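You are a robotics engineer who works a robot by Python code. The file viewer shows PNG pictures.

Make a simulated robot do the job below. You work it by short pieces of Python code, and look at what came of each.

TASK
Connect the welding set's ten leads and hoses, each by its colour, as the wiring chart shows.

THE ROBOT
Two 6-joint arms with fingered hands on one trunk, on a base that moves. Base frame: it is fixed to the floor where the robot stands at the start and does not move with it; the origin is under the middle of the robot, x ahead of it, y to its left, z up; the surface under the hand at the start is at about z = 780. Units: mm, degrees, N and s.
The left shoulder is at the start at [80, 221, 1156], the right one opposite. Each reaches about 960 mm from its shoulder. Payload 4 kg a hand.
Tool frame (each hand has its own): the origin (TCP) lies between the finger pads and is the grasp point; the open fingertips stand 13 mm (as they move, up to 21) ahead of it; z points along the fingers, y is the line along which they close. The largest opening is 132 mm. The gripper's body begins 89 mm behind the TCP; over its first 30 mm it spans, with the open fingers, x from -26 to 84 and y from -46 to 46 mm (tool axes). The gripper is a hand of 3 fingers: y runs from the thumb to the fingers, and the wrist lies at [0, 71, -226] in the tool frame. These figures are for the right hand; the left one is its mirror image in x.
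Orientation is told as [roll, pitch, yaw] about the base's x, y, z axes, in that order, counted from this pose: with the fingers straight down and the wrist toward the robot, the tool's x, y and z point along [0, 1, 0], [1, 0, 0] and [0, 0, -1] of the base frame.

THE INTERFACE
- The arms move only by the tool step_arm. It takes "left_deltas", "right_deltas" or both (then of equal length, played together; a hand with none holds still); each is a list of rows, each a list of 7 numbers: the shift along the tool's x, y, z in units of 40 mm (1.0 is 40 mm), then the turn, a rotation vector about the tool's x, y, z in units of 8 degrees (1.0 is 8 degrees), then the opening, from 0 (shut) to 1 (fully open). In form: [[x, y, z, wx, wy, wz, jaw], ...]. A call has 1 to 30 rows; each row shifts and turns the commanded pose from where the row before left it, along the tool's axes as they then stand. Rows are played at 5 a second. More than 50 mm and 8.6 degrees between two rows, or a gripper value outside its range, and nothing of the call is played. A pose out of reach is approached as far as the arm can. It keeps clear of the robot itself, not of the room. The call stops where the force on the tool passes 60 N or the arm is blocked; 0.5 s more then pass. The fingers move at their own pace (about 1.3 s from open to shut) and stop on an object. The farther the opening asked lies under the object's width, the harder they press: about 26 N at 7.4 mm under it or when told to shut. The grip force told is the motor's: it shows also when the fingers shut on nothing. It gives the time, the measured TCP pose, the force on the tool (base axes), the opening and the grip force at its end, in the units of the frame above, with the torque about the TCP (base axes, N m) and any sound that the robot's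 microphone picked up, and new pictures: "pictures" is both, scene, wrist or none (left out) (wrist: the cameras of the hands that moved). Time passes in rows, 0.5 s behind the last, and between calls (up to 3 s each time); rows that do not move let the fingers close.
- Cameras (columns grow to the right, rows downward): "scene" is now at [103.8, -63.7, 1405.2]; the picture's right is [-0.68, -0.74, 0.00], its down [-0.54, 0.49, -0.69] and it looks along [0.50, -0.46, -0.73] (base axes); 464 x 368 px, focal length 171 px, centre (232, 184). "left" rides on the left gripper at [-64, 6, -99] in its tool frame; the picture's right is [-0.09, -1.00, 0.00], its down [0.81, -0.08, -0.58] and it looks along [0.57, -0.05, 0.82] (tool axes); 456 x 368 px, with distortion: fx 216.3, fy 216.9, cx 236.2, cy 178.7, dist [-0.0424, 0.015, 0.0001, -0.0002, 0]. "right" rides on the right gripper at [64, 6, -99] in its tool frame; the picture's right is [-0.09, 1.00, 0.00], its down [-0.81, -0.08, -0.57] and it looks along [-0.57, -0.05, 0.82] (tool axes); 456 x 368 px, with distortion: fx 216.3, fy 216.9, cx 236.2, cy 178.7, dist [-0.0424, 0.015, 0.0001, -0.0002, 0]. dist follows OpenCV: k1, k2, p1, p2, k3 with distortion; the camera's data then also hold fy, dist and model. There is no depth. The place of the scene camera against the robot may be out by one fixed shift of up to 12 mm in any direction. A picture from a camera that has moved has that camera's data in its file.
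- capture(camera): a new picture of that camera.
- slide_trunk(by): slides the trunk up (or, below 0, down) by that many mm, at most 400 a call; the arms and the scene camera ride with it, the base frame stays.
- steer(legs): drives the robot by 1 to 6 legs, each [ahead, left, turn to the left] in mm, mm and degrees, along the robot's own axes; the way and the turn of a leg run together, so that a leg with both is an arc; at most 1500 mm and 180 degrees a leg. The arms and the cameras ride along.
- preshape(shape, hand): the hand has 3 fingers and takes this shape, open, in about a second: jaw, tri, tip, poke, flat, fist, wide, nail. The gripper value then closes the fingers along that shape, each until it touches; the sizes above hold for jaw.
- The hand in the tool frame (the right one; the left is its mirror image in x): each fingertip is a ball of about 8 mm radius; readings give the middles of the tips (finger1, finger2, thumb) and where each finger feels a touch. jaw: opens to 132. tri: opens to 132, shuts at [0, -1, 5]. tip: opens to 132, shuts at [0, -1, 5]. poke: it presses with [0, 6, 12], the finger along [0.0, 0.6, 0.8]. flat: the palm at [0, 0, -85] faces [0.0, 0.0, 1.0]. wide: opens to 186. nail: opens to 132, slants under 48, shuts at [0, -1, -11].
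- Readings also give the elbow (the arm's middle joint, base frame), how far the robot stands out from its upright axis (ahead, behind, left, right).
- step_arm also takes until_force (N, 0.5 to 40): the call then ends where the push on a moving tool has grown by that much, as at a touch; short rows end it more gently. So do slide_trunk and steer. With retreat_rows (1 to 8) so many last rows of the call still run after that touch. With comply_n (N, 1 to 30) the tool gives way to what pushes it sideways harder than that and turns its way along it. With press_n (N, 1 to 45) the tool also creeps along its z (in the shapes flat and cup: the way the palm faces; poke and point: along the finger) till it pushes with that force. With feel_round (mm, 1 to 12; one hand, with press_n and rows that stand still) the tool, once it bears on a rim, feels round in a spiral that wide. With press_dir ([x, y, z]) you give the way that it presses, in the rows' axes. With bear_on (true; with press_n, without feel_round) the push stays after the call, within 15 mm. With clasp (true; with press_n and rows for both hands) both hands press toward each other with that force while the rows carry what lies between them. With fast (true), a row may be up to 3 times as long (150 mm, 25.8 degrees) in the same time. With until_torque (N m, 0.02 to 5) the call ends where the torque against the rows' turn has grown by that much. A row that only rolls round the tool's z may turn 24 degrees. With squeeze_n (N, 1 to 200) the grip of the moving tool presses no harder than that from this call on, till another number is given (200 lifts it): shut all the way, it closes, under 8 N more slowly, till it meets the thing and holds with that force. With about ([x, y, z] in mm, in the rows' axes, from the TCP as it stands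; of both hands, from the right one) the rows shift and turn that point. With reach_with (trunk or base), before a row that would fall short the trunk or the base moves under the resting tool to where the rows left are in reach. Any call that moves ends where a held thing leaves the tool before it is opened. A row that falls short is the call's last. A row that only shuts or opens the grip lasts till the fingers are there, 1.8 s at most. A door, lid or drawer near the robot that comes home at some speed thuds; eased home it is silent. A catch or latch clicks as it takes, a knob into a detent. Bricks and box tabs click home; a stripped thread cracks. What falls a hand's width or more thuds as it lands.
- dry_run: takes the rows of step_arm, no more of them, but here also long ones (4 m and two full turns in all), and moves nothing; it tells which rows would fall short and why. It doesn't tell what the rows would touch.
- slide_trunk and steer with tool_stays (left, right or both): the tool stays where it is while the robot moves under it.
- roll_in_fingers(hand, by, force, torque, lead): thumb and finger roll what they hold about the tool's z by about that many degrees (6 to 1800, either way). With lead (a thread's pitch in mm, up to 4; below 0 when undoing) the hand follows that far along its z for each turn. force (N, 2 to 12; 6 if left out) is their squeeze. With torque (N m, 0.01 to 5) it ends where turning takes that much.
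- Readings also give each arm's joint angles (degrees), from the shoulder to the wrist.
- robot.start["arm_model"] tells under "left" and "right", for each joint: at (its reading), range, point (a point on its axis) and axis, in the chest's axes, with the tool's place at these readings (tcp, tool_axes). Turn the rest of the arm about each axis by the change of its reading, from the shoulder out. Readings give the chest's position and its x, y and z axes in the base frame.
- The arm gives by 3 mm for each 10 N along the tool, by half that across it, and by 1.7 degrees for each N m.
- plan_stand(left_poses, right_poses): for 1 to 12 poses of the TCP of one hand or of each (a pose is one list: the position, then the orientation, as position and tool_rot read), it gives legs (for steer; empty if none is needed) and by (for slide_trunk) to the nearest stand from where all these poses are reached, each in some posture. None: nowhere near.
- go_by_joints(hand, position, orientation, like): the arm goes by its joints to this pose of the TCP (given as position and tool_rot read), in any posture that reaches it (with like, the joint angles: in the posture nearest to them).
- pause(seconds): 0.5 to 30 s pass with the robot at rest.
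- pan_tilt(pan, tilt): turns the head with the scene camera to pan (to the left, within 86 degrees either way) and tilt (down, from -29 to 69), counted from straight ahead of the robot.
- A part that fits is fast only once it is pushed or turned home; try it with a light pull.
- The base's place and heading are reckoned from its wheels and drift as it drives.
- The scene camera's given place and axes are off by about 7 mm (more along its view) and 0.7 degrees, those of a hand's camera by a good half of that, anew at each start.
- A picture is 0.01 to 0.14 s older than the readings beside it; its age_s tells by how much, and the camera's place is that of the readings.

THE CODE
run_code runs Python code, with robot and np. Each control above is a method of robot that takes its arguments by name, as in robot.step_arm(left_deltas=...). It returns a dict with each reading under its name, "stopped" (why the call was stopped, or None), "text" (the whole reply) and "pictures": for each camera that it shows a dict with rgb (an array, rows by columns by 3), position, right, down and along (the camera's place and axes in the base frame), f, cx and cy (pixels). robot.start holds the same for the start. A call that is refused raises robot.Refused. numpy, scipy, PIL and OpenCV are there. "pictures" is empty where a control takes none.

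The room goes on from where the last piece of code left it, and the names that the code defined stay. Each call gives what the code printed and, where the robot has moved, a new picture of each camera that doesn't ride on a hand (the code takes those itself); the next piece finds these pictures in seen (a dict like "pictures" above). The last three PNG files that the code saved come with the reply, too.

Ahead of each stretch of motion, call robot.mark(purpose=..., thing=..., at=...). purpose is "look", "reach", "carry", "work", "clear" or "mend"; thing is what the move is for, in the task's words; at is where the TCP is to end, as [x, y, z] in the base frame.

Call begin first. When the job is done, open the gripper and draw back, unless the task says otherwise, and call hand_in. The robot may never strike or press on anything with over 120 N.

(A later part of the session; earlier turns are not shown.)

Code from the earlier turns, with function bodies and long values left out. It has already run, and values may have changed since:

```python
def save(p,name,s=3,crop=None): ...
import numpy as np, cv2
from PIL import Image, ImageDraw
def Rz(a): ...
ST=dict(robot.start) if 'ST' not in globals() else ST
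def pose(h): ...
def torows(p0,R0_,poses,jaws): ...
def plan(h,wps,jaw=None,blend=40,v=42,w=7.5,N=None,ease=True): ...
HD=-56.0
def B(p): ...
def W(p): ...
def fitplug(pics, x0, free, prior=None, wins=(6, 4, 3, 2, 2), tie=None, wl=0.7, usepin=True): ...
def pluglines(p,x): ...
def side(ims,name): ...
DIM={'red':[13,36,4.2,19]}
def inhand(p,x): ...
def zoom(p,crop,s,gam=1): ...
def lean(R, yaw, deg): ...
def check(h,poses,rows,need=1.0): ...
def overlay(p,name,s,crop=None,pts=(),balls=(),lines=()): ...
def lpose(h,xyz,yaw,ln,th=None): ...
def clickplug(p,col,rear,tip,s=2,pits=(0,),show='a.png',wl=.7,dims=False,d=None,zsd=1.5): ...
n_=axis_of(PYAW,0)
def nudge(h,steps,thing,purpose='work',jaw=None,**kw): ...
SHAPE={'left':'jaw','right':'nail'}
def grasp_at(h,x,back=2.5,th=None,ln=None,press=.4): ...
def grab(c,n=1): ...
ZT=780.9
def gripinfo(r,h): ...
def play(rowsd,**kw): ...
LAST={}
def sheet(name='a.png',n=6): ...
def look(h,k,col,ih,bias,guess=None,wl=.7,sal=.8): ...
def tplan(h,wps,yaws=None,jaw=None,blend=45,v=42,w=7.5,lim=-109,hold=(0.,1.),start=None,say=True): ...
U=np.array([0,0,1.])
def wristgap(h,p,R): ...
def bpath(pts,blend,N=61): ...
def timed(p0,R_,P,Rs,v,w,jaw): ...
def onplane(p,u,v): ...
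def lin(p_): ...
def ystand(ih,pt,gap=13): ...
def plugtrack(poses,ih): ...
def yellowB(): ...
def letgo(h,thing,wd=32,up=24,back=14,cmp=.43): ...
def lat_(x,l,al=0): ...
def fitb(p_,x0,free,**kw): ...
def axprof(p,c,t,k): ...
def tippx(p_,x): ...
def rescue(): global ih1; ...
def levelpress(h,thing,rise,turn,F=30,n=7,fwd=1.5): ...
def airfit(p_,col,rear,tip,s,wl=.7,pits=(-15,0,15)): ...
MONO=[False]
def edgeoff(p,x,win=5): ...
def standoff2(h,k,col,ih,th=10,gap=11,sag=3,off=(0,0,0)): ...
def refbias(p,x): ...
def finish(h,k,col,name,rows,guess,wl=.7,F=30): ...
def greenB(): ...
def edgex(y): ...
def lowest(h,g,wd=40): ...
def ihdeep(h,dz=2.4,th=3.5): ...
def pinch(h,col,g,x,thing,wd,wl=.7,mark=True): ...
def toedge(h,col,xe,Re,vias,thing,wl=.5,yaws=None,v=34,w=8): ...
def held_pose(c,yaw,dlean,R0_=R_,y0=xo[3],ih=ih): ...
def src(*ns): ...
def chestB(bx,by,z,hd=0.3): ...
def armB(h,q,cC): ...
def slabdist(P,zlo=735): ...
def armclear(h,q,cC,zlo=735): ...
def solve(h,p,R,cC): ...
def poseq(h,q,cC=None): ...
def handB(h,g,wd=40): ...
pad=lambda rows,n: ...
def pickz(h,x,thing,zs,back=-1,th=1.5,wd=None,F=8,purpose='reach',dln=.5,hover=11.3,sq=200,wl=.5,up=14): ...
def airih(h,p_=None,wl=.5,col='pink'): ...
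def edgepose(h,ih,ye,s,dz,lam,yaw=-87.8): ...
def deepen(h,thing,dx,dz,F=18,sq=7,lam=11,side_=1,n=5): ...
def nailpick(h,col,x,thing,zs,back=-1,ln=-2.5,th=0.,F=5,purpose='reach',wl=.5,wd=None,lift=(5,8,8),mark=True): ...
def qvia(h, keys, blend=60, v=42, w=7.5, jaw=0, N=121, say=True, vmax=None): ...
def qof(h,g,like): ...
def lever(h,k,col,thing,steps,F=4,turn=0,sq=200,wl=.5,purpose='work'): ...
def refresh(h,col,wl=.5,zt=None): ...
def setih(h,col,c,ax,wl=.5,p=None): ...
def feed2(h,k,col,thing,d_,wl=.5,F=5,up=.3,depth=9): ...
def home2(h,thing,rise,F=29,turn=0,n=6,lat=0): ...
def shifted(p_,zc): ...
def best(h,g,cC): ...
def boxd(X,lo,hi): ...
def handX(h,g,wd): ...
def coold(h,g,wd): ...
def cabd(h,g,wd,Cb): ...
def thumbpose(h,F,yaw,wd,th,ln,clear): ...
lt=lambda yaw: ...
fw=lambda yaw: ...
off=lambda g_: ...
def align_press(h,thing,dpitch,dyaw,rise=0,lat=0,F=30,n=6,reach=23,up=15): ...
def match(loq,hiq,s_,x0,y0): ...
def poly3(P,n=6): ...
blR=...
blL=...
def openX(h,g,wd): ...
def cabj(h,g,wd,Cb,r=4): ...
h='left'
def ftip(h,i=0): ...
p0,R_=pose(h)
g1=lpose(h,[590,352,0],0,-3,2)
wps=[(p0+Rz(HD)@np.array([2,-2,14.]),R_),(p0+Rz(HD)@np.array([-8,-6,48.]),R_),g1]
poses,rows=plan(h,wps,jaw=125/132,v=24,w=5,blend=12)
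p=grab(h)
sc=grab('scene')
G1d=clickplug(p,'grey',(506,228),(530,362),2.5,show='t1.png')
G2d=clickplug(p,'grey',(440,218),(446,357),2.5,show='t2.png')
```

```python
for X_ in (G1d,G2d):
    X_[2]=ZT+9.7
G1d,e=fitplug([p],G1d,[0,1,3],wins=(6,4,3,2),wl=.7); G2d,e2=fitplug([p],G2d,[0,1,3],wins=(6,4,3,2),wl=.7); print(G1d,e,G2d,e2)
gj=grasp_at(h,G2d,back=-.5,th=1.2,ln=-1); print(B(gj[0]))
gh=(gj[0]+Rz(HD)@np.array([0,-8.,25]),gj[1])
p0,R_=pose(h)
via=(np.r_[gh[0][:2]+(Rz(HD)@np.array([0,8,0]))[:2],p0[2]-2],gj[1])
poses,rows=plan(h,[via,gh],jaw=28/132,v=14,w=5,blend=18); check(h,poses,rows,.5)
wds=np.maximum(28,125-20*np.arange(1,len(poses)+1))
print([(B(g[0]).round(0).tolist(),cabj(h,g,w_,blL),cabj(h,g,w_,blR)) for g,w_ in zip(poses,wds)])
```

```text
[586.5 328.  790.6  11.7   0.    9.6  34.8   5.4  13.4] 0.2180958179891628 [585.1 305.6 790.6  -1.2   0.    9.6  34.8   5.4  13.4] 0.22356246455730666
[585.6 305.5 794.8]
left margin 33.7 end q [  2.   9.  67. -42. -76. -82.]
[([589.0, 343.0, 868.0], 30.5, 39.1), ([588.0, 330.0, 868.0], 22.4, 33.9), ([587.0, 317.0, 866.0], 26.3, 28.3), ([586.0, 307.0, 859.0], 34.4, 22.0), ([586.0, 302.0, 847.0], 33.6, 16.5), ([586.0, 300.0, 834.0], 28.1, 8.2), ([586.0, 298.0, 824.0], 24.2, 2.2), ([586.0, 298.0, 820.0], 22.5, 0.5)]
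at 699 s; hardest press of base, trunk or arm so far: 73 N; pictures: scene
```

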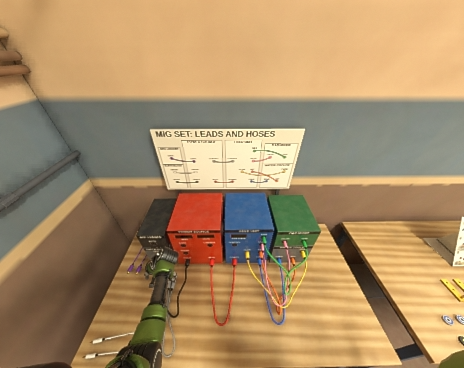

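```python
gh=(gj[0]+Rz(HD)@np.array([0,-9.,25]),gj[1])
poses,rows=plan(h,[via,gh],jaw=25/132,v=16,w=5,blend=18); check(h,poses,rows,.5)
robot.mark(purpose='reach',thing='grey lead plug',at=gj[0].round().tolist())
r=play({h:rows}); gripinfo(r,h); p=grab(h); print([ftip(h,i) for i in range(3)])
G1e,e=fitplug([p],G1d,[0,1,3],wins=(6,4,3,2),wl=.7); G2e,e2=fitplug([p],G2d,[0,1,3],wins=(6,4,3,2),wl=.7); print(G1e,e,G2e,e2)
side([overlay(p,None,2),overlay(p,None,6,(170,100,310,240),lines=pluglines(p,G1e)+pluglines(p,G2e))],'a.png')
```

```text
left margin 33.6 end q [  2.   9.  67. -42. -77. -82.]
t 700.8 stopped: None {}
  left [752.6, -240.5, 819.5] [1.1, 1.1, -147.2] F [-0.8, -0.4, -0.8] M [0.03, 0.04, 0.0] w 26.6 g 7.3 q [  1.6   8.6  67.4 -42.3 -76.5 -82.4]
  >> left joints allow a turn about the tool's z of: [70.0, -270.0]
  >> hardest press of base, trunk or arm so far: 73 N
  >> stops so far: 2
  t 700.8 width 26.6 tips [[-11.7, 19.1, 4.3], [11.9, 20.2, 5.4], [-0.5, -19.6, 2.4]] touch None F [-0.1 -0.9 -0.8] M [-2.  5.  0.]
[array([573.6, 278.9, 814. ]), array([597.2, 277.3, 813.3]), array([585.7, 317.3, 816.8])]
[585.3 330.5 790.6  13.5   0.    9.6  34.8   5.4  13.4] 0.43976654086564543 [585.6 307.2 790.6  -0.7   0.    9.6  34.8   5.4  13.4] 0.3297588634980025
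at 701 s; hardest press of base, trunk or arm so far: 73 N; pictures: scene, a.png
```

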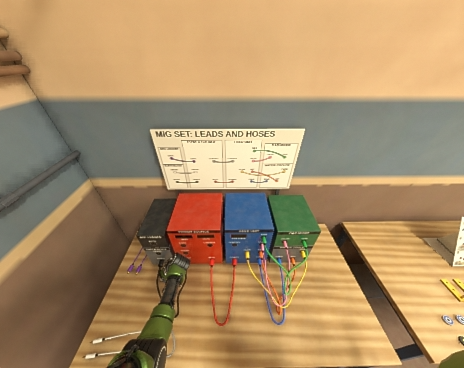

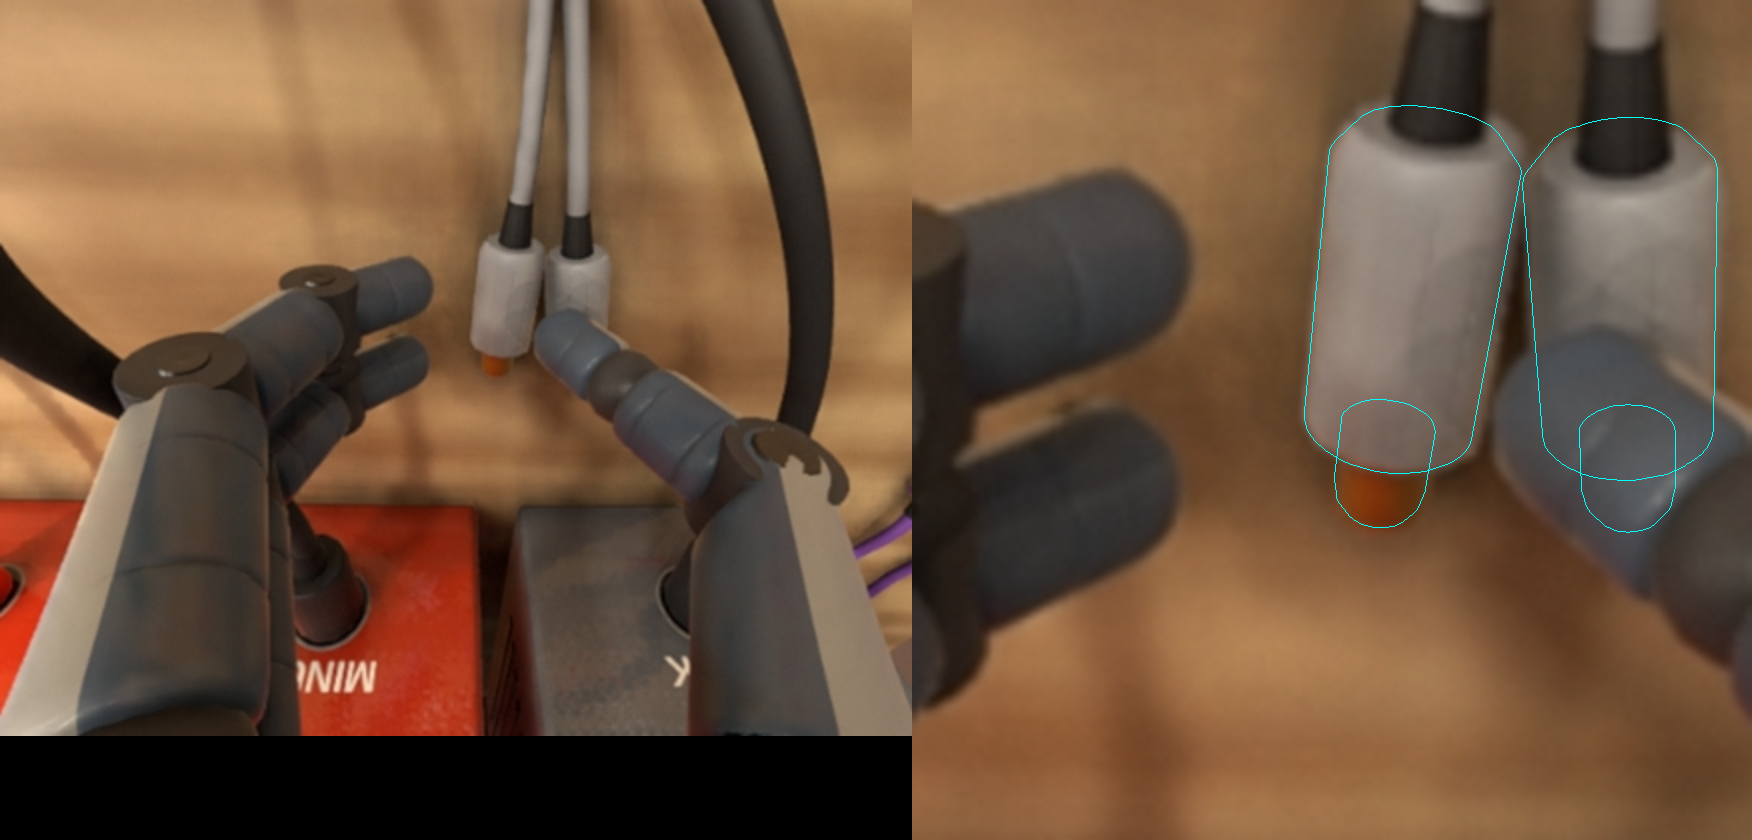

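```python
r=nudge(h,[(0,1,-6),(0,1,-5),(0,1.3,-3),(0,1.8,-2.6),(0,1.4,-2.6),(0,1,-2.4),(0,.4,-2)],'grey lead plug',purpose='reach',jaw=25/132,until_force=9)
print(r['stopped']); gripinfo(r,h); p=grab(h); print([ftip(h,i) for i in range(3)])
G2f,e2=fitplug([p],G2e,[0,1,3],wins=(8,6,4,3,2),wl=.7); print(G2f,e2,inhand(p,G2f))
side([overlay(p,None,2),overlay(p,None,6,(170,100,310,240),lines=pluglines(p,G2f))],'a.png')
```

```text
t 702.6 stopped: None {}
  left [759.9, -237.8, 796.0] [1.1, 1.0, -147.3] F [-0.7, -1.2, 1.3] M [0.0, 0.07, 0.0] w 24.9 g 0.1 q [  2.8  10.6  60.7 -43.3 -72.2 -79.9]
  >> left_touch: [[-16.2, 18.9, 14.3], -, -]
  >> left joints allow a turn about the tool's z of: [70.0, -280.0]
  >> hardest press of base, trunk or arm so far: 73 N
  >> stops so far: 2
  went [  1.7   8.1 -22.9] F [ 0.6 -1.3  1.3] M [-5.8  3.9  0. ]
None
  t 702.6 width 24.9 tips [[-11.7, 19.1, 4.3], [11.9, 20.2, 5.4], [-0.2, -22.1, 3.2]] touch [[-16.2, 18.9, 14.3], None, None] F [ 0.6 -1.3  1.3] M [-6.  4.  0.]
[array([575. , 287.2, 790. ]), array([598.6, 285.6, 789.3]), array([587.4, 328.2, 792. ])]
[584.5 309.8 790.6  -1.2   0.    9.6  34.8   5.4  13.4] 0.24764700242091908 (array([-2.7, -3.7,  4.3]), array([ 1., -0.,  0.]))
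at 703 s; hardest press of base, trunk or arm so far: 73 N; pictures: scene, a.png
```

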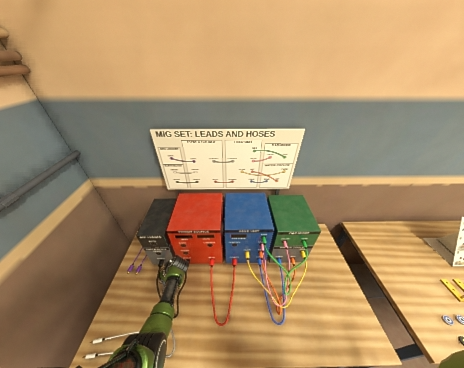

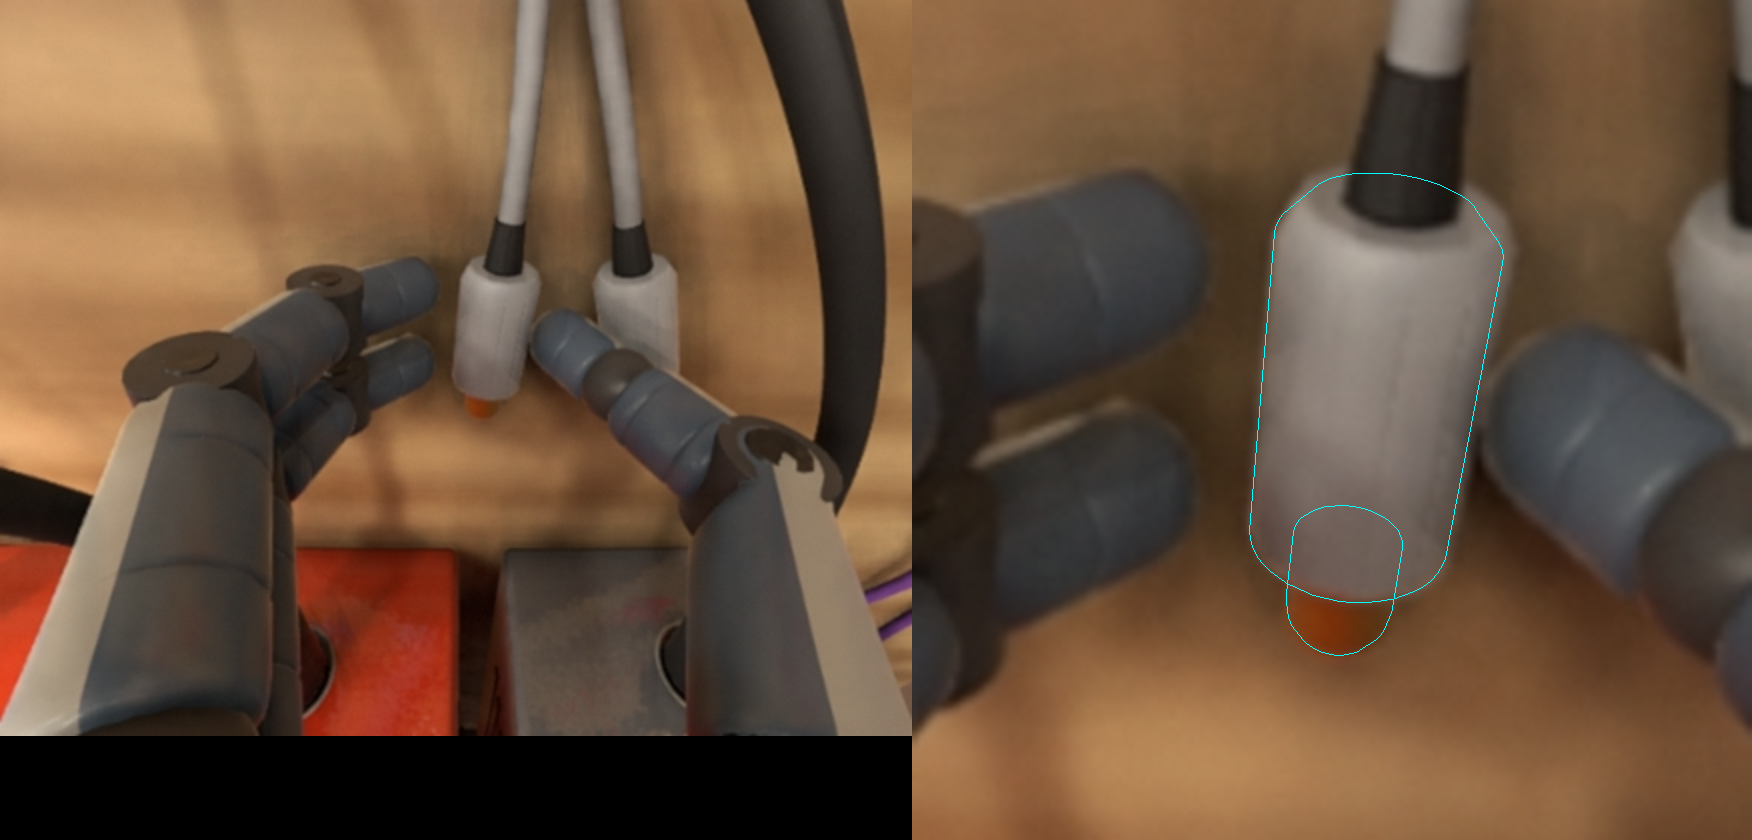

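```python
p0,R_=pose(h)
R2=lean(R_,G2f[3],1.3); g=(p0+Rz(HD)@np.array([-3.2,.5,-.3]),R2)
T=np.array(ST[h+'_fingertips']); print([B(g[0]+R2@t) for t in T])
rows=torows(p0,R_,[g],[25/132]); robot.mark(purpose='reach',thing='grey lead plug',at=g[0].round().tolist())
dn=(R2.T@-U).tolist()
r=play({h:rows+[[0,0,0,0,0,0,25/132]]*2+[[0,0,0,0,0,0,0]]*2},press_n=5,press_dir=dn,squeeze_n=200); gripinfo(r,h); print([ftip(h,i) for i in range(3)])
p=grab(h); xo,e=fitplug([p],G2f,range(4),wins=(8,6,5,3,2,2),prior={2:.25},wl=.5); ih=inhand(p,xo); print('gripped',xo[:5],'err %.2f'%e,ih[0],ih[1]*100)
LAST.clear(); LAST.update(pics=[(p,pluglines(p,xo))],ih=ih,g=g,xo=xo,bias=refbias(p,xo))
side([overlay(p,None,2),overlay(p,None,6,(170,100,310,240),lines=pluglines(p,xo))],'a.png')
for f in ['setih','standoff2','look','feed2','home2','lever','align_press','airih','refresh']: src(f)
```

```text
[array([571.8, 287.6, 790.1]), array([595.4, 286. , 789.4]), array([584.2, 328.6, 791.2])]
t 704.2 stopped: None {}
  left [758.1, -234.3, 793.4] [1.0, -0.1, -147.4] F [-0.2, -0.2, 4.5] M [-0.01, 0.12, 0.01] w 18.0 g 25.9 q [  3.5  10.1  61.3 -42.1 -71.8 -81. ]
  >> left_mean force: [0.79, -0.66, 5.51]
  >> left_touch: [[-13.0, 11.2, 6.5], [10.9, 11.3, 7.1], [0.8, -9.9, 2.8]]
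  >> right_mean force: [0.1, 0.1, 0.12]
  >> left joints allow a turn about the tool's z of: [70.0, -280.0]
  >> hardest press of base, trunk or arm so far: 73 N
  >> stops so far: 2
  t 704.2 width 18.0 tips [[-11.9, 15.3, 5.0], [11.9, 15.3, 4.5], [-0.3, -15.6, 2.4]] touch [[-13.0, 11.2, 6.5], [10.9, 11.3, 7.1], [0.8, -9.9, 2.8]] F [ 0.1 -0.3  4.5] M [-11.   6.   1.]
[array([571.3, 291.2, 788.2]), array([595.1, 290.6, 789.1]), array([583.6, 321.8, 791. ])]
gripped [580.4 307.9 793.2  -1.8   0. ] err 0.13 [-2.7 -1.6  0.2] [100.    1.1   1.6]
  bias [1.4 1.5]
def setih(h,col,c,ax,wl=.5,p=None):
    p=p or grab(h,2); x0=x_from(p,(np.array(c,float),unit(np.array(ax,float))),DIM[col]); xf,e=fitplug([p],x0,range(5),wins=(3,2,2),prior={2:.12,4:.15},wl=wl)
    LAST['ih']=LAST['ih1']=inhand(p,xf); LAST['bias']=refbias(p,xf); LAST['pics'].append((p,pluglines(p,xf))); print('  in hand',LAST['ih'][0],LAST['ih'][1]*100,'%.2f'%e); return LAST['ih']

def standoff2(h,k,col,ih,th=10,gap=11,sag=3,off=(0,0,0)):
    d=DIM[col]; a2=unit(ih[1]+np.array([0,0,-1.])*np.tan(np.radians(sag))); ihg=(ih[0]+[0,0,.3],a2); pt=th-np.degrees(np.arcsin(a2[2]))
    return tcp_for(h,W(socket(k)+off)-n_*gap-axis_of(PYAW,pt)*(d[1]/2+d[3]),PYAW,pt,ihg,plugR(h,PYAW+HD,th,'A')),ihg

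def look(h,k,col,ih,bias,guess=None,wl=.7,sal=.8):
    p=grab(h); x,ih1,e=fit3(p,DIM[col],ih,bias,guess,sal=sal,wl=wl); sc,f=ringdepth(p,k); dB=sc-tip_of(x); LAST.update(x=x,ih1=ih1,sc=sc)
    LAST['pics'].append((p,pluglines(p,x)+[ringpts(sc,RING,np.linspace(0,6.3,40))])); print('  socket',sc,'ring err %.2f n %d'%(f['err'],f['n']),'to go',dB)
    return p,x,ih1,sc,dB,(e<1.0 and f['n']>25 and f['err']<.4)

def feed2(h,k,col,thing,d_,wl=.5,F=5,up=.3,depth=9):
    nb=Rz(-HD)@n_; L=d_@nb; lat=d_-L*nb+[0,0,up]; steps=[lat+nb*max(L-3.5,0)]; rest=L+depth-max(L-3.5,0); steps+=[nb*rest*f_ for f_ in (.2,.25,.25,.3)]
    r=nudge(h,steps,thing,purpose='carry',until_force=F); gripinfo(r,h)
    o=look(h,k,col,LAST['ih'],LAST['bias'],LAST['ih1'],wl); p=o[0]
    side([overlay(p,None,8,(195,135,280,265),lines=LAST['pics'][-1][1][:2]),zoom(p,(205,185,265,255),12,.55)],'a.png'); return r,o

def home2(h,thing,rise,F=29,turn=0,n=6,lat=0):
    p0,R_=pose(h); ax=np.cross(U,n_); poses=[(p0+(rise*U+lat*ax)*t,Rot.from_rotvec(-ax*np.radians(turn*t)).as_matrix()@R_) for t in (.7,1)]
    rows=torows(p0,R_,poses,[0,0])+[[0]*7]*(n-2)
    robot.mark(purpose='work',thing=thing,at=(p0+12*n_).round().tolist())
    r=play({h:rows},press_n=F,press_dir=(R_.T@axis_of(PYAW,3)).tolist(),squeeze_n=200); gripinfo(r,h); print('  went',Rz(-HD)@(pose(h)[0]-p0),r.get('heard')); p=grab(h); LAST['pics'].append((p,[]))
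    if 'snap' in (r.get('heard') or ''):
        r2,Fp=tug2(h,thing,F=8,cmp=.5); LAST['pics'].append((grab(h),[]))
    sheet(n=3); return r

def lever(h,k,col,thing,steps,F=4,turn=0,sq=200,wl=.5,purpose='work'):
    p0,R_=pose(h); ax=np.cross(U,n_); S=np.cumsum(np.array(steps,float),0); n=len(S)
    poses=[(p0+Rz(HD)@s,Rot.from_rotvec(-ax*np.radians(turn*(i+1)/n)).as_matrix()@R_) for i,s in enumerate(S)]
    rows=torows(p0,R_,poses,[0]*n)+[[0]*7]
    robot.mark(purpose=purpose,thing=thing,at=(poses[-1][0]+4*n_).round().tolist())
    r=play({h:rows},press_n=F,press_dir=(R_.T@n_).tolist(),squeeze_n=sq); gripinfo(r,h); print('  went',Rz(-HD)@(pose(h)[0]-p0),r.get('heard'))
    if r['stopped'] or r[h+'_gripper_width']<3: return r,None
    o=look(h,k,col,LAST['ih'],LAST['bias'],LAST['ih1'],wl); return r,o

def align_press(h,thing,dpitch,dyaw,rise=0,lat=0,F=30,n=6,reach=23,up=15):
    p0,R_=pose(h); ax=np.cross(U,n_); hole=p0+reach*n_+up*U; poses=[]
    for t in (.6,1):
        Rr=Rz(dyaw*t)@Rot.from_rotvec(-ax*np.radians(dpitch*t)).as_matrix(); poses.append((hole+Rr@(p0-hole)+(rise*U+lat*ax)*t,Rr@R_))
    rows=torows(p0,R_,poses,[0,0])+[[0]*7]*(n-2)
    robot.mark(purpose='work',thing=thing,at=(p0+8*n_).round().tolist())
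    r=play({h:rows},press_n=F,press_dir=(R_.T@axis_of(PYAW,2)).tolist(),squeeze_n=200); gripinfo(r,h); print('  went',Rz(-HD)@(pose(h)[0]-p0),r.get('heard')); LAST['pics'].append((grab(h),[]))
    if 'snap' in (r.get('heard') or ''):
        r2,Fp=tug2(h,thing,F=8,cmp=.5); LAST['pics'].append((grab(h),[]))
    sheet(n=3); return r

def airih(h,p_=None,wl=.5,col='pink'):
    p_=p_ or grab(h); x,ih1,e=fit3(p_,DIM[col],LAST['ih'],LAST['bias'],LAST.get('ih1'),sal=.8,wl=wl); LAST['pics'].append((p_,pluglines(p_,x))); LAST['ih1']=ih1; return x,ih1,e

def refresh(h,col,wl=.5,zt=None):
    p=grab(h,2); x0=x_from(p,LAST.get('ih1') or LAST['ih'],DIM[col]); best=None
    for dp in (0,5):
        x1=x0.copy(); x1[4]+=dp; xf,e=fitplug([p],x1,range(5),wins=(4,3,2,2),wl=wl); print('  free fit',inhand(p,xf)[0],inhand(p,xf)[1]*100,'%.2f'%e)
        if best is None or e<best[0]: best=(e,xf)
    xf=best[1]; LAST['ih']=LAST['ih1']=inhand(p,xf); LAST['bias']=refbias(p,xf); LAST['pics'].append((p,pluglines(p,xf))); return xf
at 704 s; hardest press of base, trunk or arm so far: 73 N; pictures: scene, a.png
```

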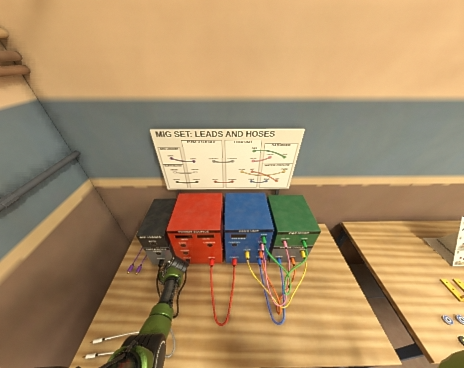

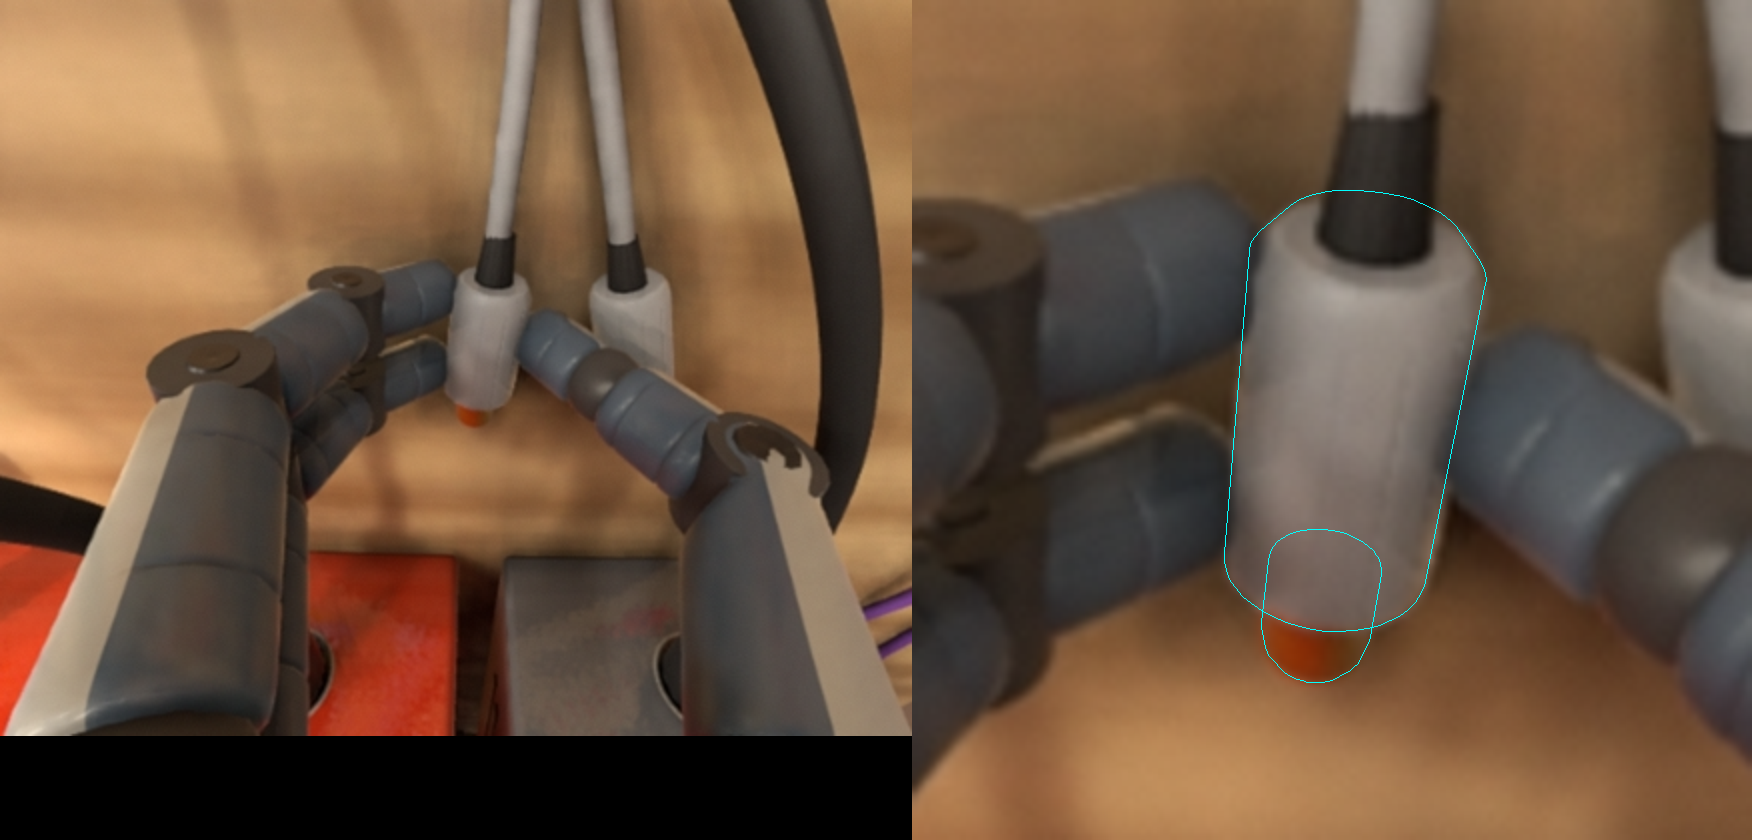

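```python
x=xo.copy()
for it in range(4):
    x[2]=ZT+x[5]; x,e=fitplug([p],x,[0,1,3,5,6],wins=(3,2,2),wl=.5); print(x,e,inhand(p,x)[0])
xg=x.copy()
ih=inhand(p,xg)
DIM['grey']=[round(float(xg[5]),1),round(float(xg[6]),1),5.4,13.4]
ih=setih(h,'grey',ih[0],ih[1])
k='pCONTROL'
g,ihg=standoff2(h,k,'grey',ih,th=7,gap=11,sag=1)
p0,R_=pose(h)
print(B(g[0]),wristgap(h,g) if True else '')
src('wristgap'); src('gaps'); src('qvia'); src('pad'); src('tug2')
```

```text
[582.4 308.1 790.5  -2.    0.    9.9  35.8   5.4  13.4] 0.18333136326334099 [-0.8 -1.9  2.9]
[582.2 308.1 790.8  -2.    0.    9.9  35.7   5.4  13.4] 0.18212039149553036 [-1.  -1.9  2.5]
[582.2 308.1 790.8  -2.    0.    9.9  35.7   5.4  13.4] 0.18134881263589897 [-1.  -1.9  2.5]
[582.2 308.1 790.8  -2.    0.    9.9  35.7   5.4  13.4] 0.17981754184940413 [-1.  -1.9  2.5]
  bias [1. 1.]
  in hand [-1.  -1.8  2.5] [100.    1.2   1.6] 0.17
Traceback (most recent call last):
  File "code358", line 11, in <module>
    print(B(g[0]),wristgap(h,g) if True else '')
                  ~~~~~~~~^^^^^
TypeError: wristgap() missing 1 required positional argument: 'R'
at 704 s; hardest press of base, trunk or arm so far: 73 N; pictures: none, as the robot has not moved
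```

```python
print(B(g[0]),wristgap(h,*g))
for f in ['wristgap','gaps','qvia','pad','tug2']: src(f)
vias=[(W([583,305,900]),None),(W([590,230,985]),None),(g[0]-n_*45+6*U,None)]
poses,rows=tplan(h,vias+[g],jaw=0,blend=[50,50,30],v=34,lim=-110); check(h,poses,rows,.5)
for q_ in poses: print(B(q_[0]).round(0),round(wristgap(h,*q_),0) if np.isscalar(wristgap(h,*q_)) else wristgap(h,*q_),cabj(h,q_,18,blL),cabj(h,q_,18,blR))
```

```text
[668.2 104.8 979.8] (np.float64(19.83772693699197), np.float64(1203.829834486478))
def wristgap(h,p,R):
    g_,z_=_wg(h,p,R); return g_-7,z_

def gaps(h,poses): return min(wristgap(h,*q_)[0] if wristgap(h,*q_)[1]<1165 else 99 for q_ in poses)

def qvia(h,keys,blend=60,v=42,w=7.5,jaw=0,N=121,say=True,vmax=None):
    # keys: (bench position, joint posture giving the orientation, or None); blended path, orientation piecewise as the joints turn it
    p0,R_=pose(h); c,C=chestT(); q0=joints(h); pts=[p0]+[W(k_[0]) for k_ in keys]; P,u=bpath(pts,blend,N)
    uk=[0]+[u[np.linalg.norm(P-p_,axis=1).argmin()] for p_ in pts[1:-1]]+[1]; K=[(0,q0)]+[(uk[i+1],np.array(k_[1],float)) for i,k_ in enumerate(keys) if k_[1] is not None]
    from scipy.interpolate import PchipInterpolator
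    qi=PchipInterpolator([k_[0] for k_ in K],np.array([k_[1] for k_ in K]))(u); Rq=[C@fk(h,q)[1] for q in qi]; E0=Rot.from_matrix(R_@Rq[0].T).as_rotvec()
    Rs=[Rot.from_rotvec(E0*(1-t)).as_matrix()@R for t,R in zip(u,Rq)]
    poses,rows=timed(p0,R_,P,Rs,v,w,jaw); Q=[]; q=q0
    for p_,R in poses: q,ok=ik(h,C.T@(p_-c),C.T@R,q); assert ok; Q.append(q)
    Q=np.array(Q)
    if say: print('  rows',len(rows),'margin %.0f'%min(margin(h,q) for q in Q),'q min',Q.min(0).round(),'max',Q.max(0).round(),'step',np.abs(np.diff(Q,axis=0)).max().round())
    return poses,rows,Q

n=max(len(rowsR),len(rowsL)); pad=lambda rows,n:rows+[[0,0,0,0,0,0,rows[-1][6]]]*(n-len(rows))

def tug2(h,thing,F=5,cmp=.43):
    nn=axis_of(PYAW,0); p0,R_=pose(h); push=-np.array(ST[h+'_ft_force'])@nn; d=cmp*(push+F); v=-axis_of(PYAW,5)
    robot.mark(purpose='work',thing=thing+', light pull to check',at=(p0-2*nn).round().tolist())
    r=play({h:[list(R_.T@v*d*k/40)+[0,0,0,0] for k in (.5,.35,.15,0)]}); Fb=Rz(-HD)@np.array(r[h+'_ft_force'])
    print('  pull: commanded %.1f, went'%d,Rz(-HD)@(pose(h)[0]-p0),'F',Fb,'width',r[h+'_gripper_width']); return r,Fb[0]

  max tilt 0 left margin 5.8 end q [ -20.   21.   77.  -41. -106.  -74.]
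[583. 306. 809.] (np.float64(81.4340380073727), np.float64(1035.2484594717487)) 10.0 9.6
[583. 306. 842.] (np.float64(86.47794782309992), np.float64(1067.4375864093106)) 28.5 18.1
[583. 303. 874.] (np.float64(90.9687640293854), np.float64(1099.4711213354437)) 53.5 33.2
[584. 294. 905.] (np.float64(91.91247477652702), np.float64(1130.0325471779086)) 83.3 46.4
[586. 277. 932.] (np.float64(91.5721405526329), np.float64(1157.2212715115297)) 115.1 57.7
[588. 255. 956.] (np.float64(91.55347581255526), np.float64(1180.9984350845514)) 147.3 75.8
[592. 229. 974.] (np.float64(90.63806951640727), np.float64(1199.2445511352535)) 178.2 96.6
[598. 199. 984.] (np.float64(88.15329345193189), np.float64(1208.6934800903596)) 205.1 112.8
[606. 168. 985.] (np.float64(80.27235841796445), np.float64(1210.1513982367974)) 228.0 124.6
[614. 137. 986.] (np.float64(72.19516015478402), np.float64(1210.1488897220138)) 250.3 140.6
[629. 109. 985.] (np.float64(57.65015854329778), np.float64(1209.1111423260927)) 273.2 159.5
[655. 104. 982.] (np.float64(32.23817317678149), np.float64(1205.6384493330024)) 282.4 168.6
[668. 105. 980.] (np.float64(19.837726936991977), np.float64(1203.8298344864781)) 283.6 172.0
at 704 s; hardest press of base, trunk or arm so far: 73 N; pictures: scene
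```

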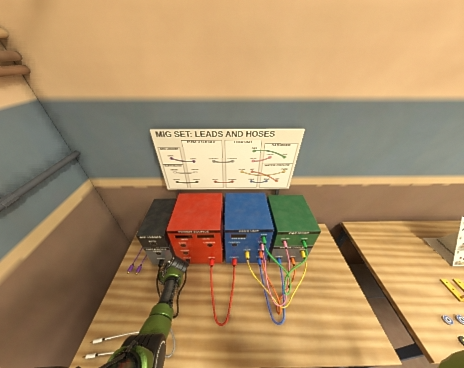

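```python
poses,rows=tplan(h,vias+[g],jaw=0,blend=[50,50,30],v=28,lim=-110); check(h,poses,rows,.5)
i0=[i for i,q_ in enumerate(poses) if B(q_[0])[1]<240][0]; print(i0,len(poses))
robot.mark(purpose='carry',thing='grey lead plug to power source CONTROL',at=g[0].round().tolist())
r=play({h:rows[:i0+1]}); gripinfo(r,h); p=grab(h); x,ih1,e=airih(h,p,col='grey')
sc=grab('scene'); side([overlay(p,None,2,lines=pluglines(p,x)),zoom(sc,(100,230,240,368),6,.8)],'a.png')
```

```text
max tilt 0 left margin 5.9 end q [ -20.   21.   77.  -41. -106.  -74.]
7 15
t 706.9 stopped: None {}
  left [699.6, -278.3, 971.1] [4.4, -0.1, -145.0] F [0.9, 0.6, -0.4] M [-0.01, -0.03, -0.06] w 18.0 g 25.9 q [  -6.7    4.8   98.3  -41.  -101.1  -90.1]
  >> left_touch: [[-10.9, 9.6, 4.9], [12.0, 10.4, 4.5], [0.6, -9.1, 1.9]]
  >> left joints allow a turn about the tool's z of: [80.0, -20.0]
  >> hardest press of base, trunk or arm so far: 73 N
  >> stops so far: 2
  t 706.9 width 18.0 tips [[-11.9, 15.3, 5.0], [11.9, 15.3, 4.5], [0.2, -15.2, 1.7]] touch [[-10.9, 9.6, 4.9], [12.0, 10.4, 4.5], [0.6, -9.1, 1.9]] F [ 0.   1.1 -0.4] M [ 2. -3. -6.]
  held [587.5 234.4 968.9   0.4   5.5] err 0.41 tip [618.6 234.6 971.9] in hand [-0.9 -1.1  2. ] dpitch 1.9 res [ 0.   0.   0.1 -0.6  0.1]
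at 707 s; hardest press of base, trunk or arm so far: 73 N; pictures: scene, a.png
```

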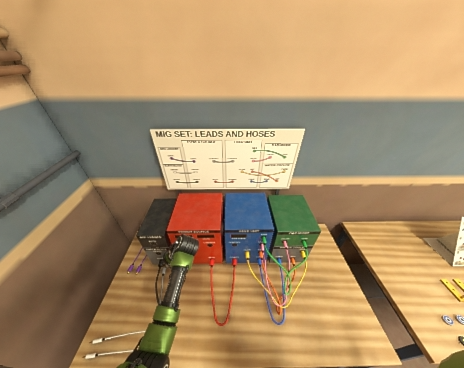

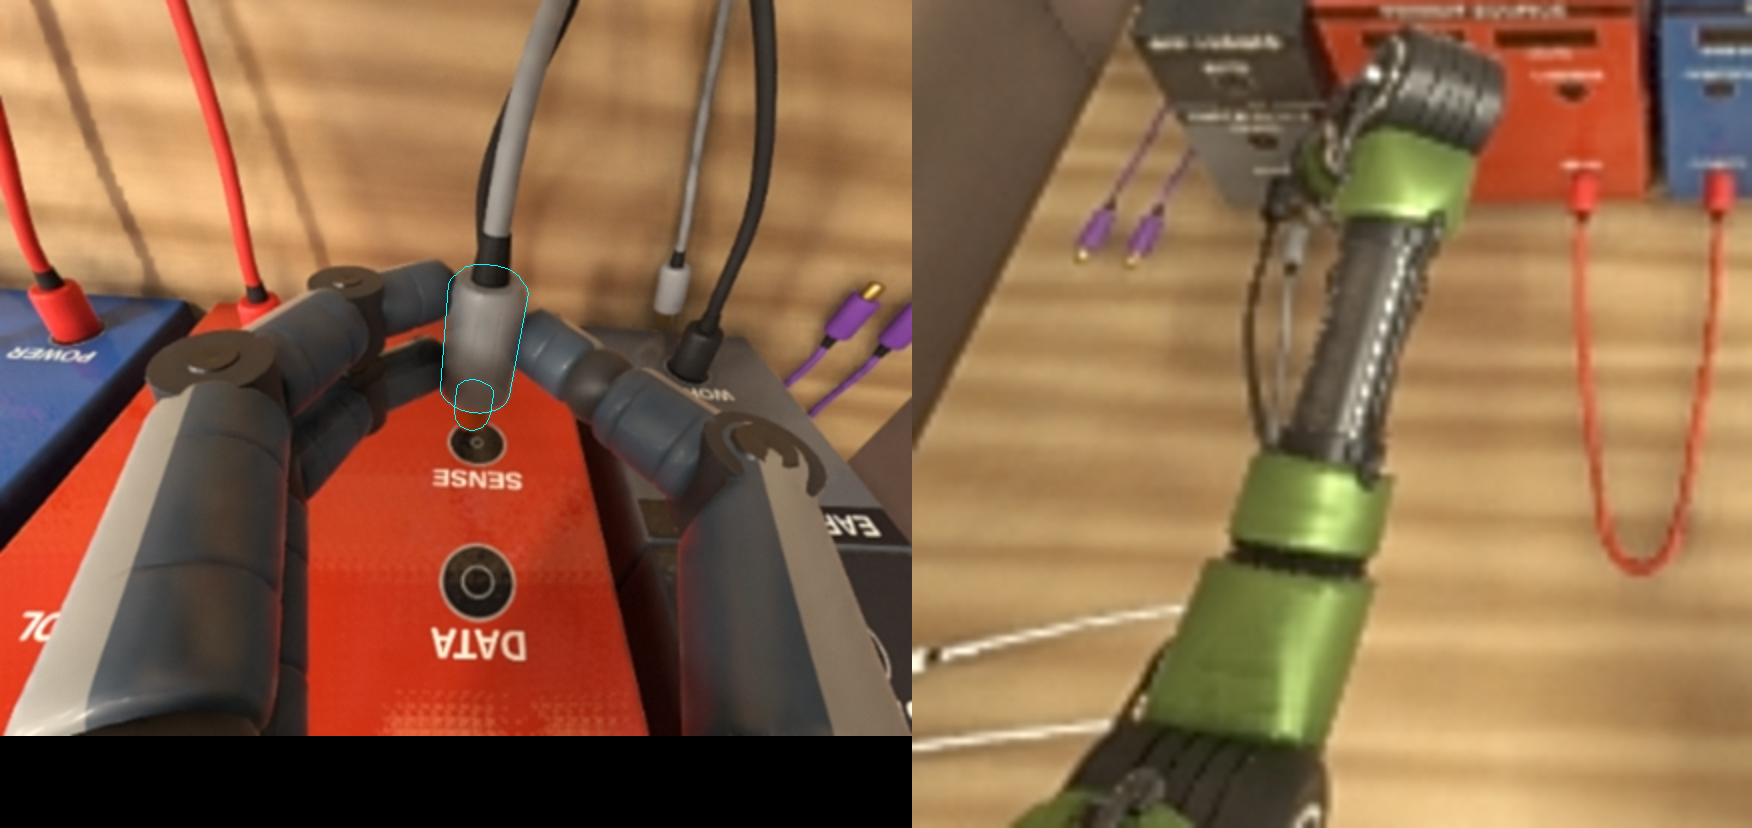

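```python
g,ihg=standoff2(h,k,'grey',LAST['ih1'],th=6,gap=11,sag=1,off=(0,-1.5,2))
poses,rows=tplan(h,[(g[0]-n_*50+5*U,None),g],jaw=0,blend=40,v=28,lim=-110); check(h,poses,rows,.5)
robot.mark(purpose='carry',thing='grey lead plug to power source CONTROL',at=g[0].round().tolist())
r=play({h:rows}); gripinfo(r,h)
o=look(h,k,'grey',LAST['ih'],LAST['bias'],ihg,.5); p=o[0]
sc=grab('scene'); side([overlay(p,None,2,lines=LAST['pics'][-1][1]),zoom(sc,(100,230,240,368),6,.8)],'a.png'); sheet('b.png',n=2)
```

```text
max tilt 0 left margin 5.6 end q [ -20.   22.   76.  -40. -106.  -74.]
t 708.9 stopped: None {}
  left [637.8, -420.7, 982.5] [5.9, -0.4, -143.2] F [-0.2, 0.1, -0.3] M [-0.02, 0.01, 0.0] w 18.0 g 26.8 q [ -20.2   21.5   77.5  -40.2 -106.7  -74.6]
  >> left_touch: [[-11.1, 8.8, 4.2], [11.7, 10.3, 5.2], [-0.5, -10.1, 2.9]]
  >> left joints allow a turn about the tool's z of: [90.0, -10.0]
  >> hardest press of base, trunk or arm so far: 73 N
  >> stops so far: 2
  t 708.9 width 18.0 tips [[-11.6, 15.0, 4.2], [11.9, 15.3, 4.5], [0.2, -15.4, 2.7]] touch [[-11.1, 8.8, 4.2], [11.7, 10.3, 5.2], [-0.5, -10.1, 2.9]] F [-0.2 -0.1 -0.3] M [-2. -1.  0.]
  held [670.3 103.5 980.7   1.    8. ] err 0.36 tip [701.3 104.1 985.1] in hand [-0.9 -1.3  2.3] dpitch 2.8 res [ 0.   0.   0.1 -0.5  0.2]
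  socket [711.  106.4 980.8] ring err 0.09 n 77 to go [ 9.7  2.4 -4.3]
at 710 s; hardest press of base, trunk or arm so far: 73 N; pictures: scene, a.png, b.png
```

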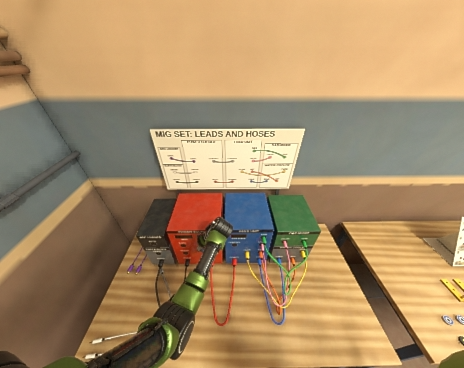

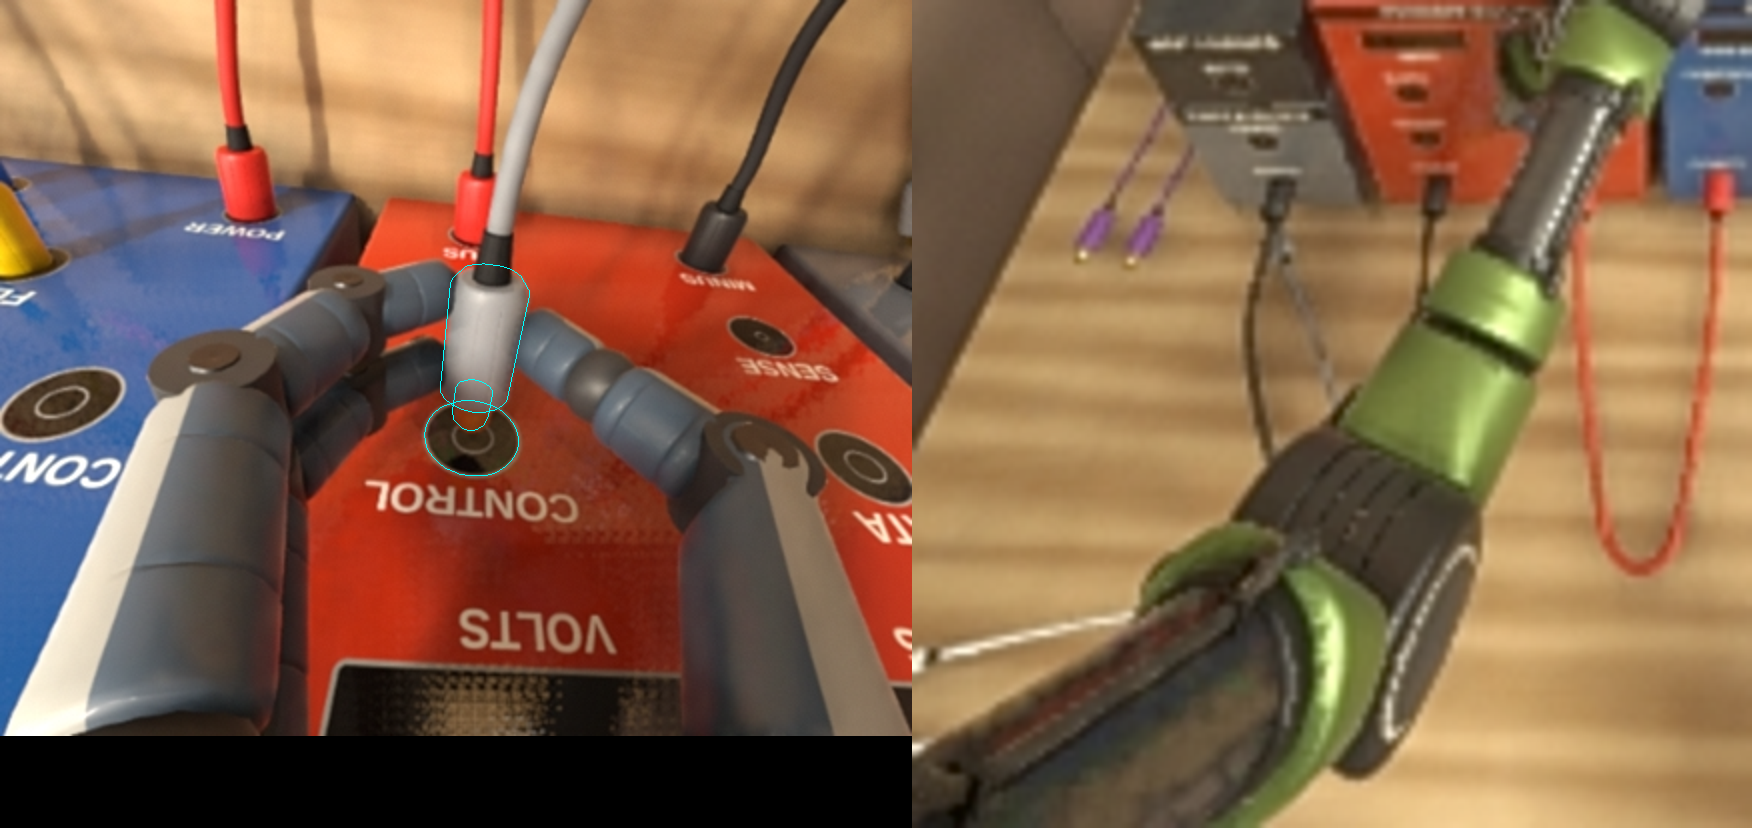

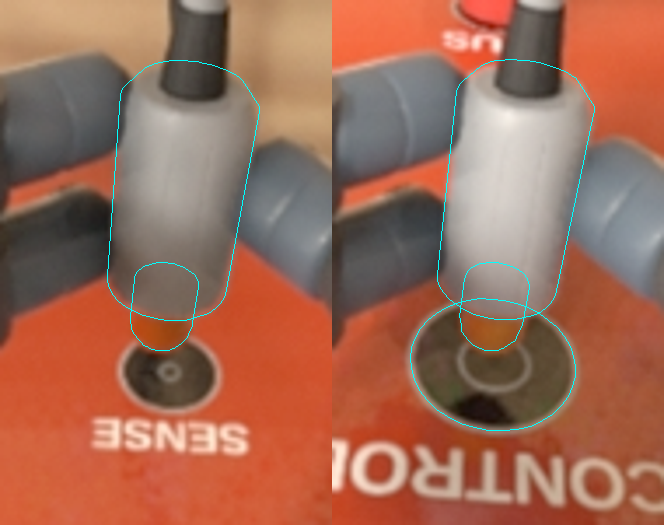

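```python
r,o=feed2(h,k,'grey','grey lead plug to power source CONTROL',o[4])
```

```text
t 712.4 stopped: stopped in row 5 (left hand): the force on the tool changed by as much as was asked; the commanded pose now lies on the row's line, as far along as the tool got {}
  left [647.8, -430.1, 978.2] [5.8, -0.5, -143.4] F [-2.8, -0.5, -0.4] M [-0.03, 0.02, -0.1] w 16.6 g 25.8 q [ -19.3   23.6   73.7  -39.9 -104.8  -74.2]
  >> left_touch: [[-11.6, 8.8, 3.7], [11.5, 9.9, 3.7], [0.4, -10.1, 2.9]]
  >> left joints allow a turn about the tool's z of: [90.0, -20.0]
  >> hardest press of base, trunk or arm so far: 73 N
  >> stops so far: 2
  >> stopped in row 5 (left hand): the force on the tool changed by as much as was asked; the commanded pose now lies on the row's line, as far along as the tool got
  went [13.  3. -5.] F [-1.2 -2.6 -0.4] M [ -3.3  -1.4 -10. ]
  t 712.4 width 16.6 tips [[-12.0, 13.9, 3.4], [12.4, 14.7, 3.1], [-0.4, -16.5, 3.6]] touch [[-11.6, 8.8, 3.7], [11.5, 9.9, 3.7], [0.4, -10.1, 2.9]] F [-1.2 -2.6 -0.4] M [ -3.  -1. -10.]
  held [684.  106.5 975.8  -0.6   9.7] err 0.45 tip [714.8 106.2 981. ] in hand [-1.  -1.7  2.8] dpitch 4.7 res [-0.   0.   0.1 -0.4  0.3]
  socket [710.  106.8 980.2] ring err 0.09 n 61 to go [-4.8  0.6 -0.9]
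at 712 s; hardest press of base, trunk or arm so far: 73 N; pictures: scene, a.png
```

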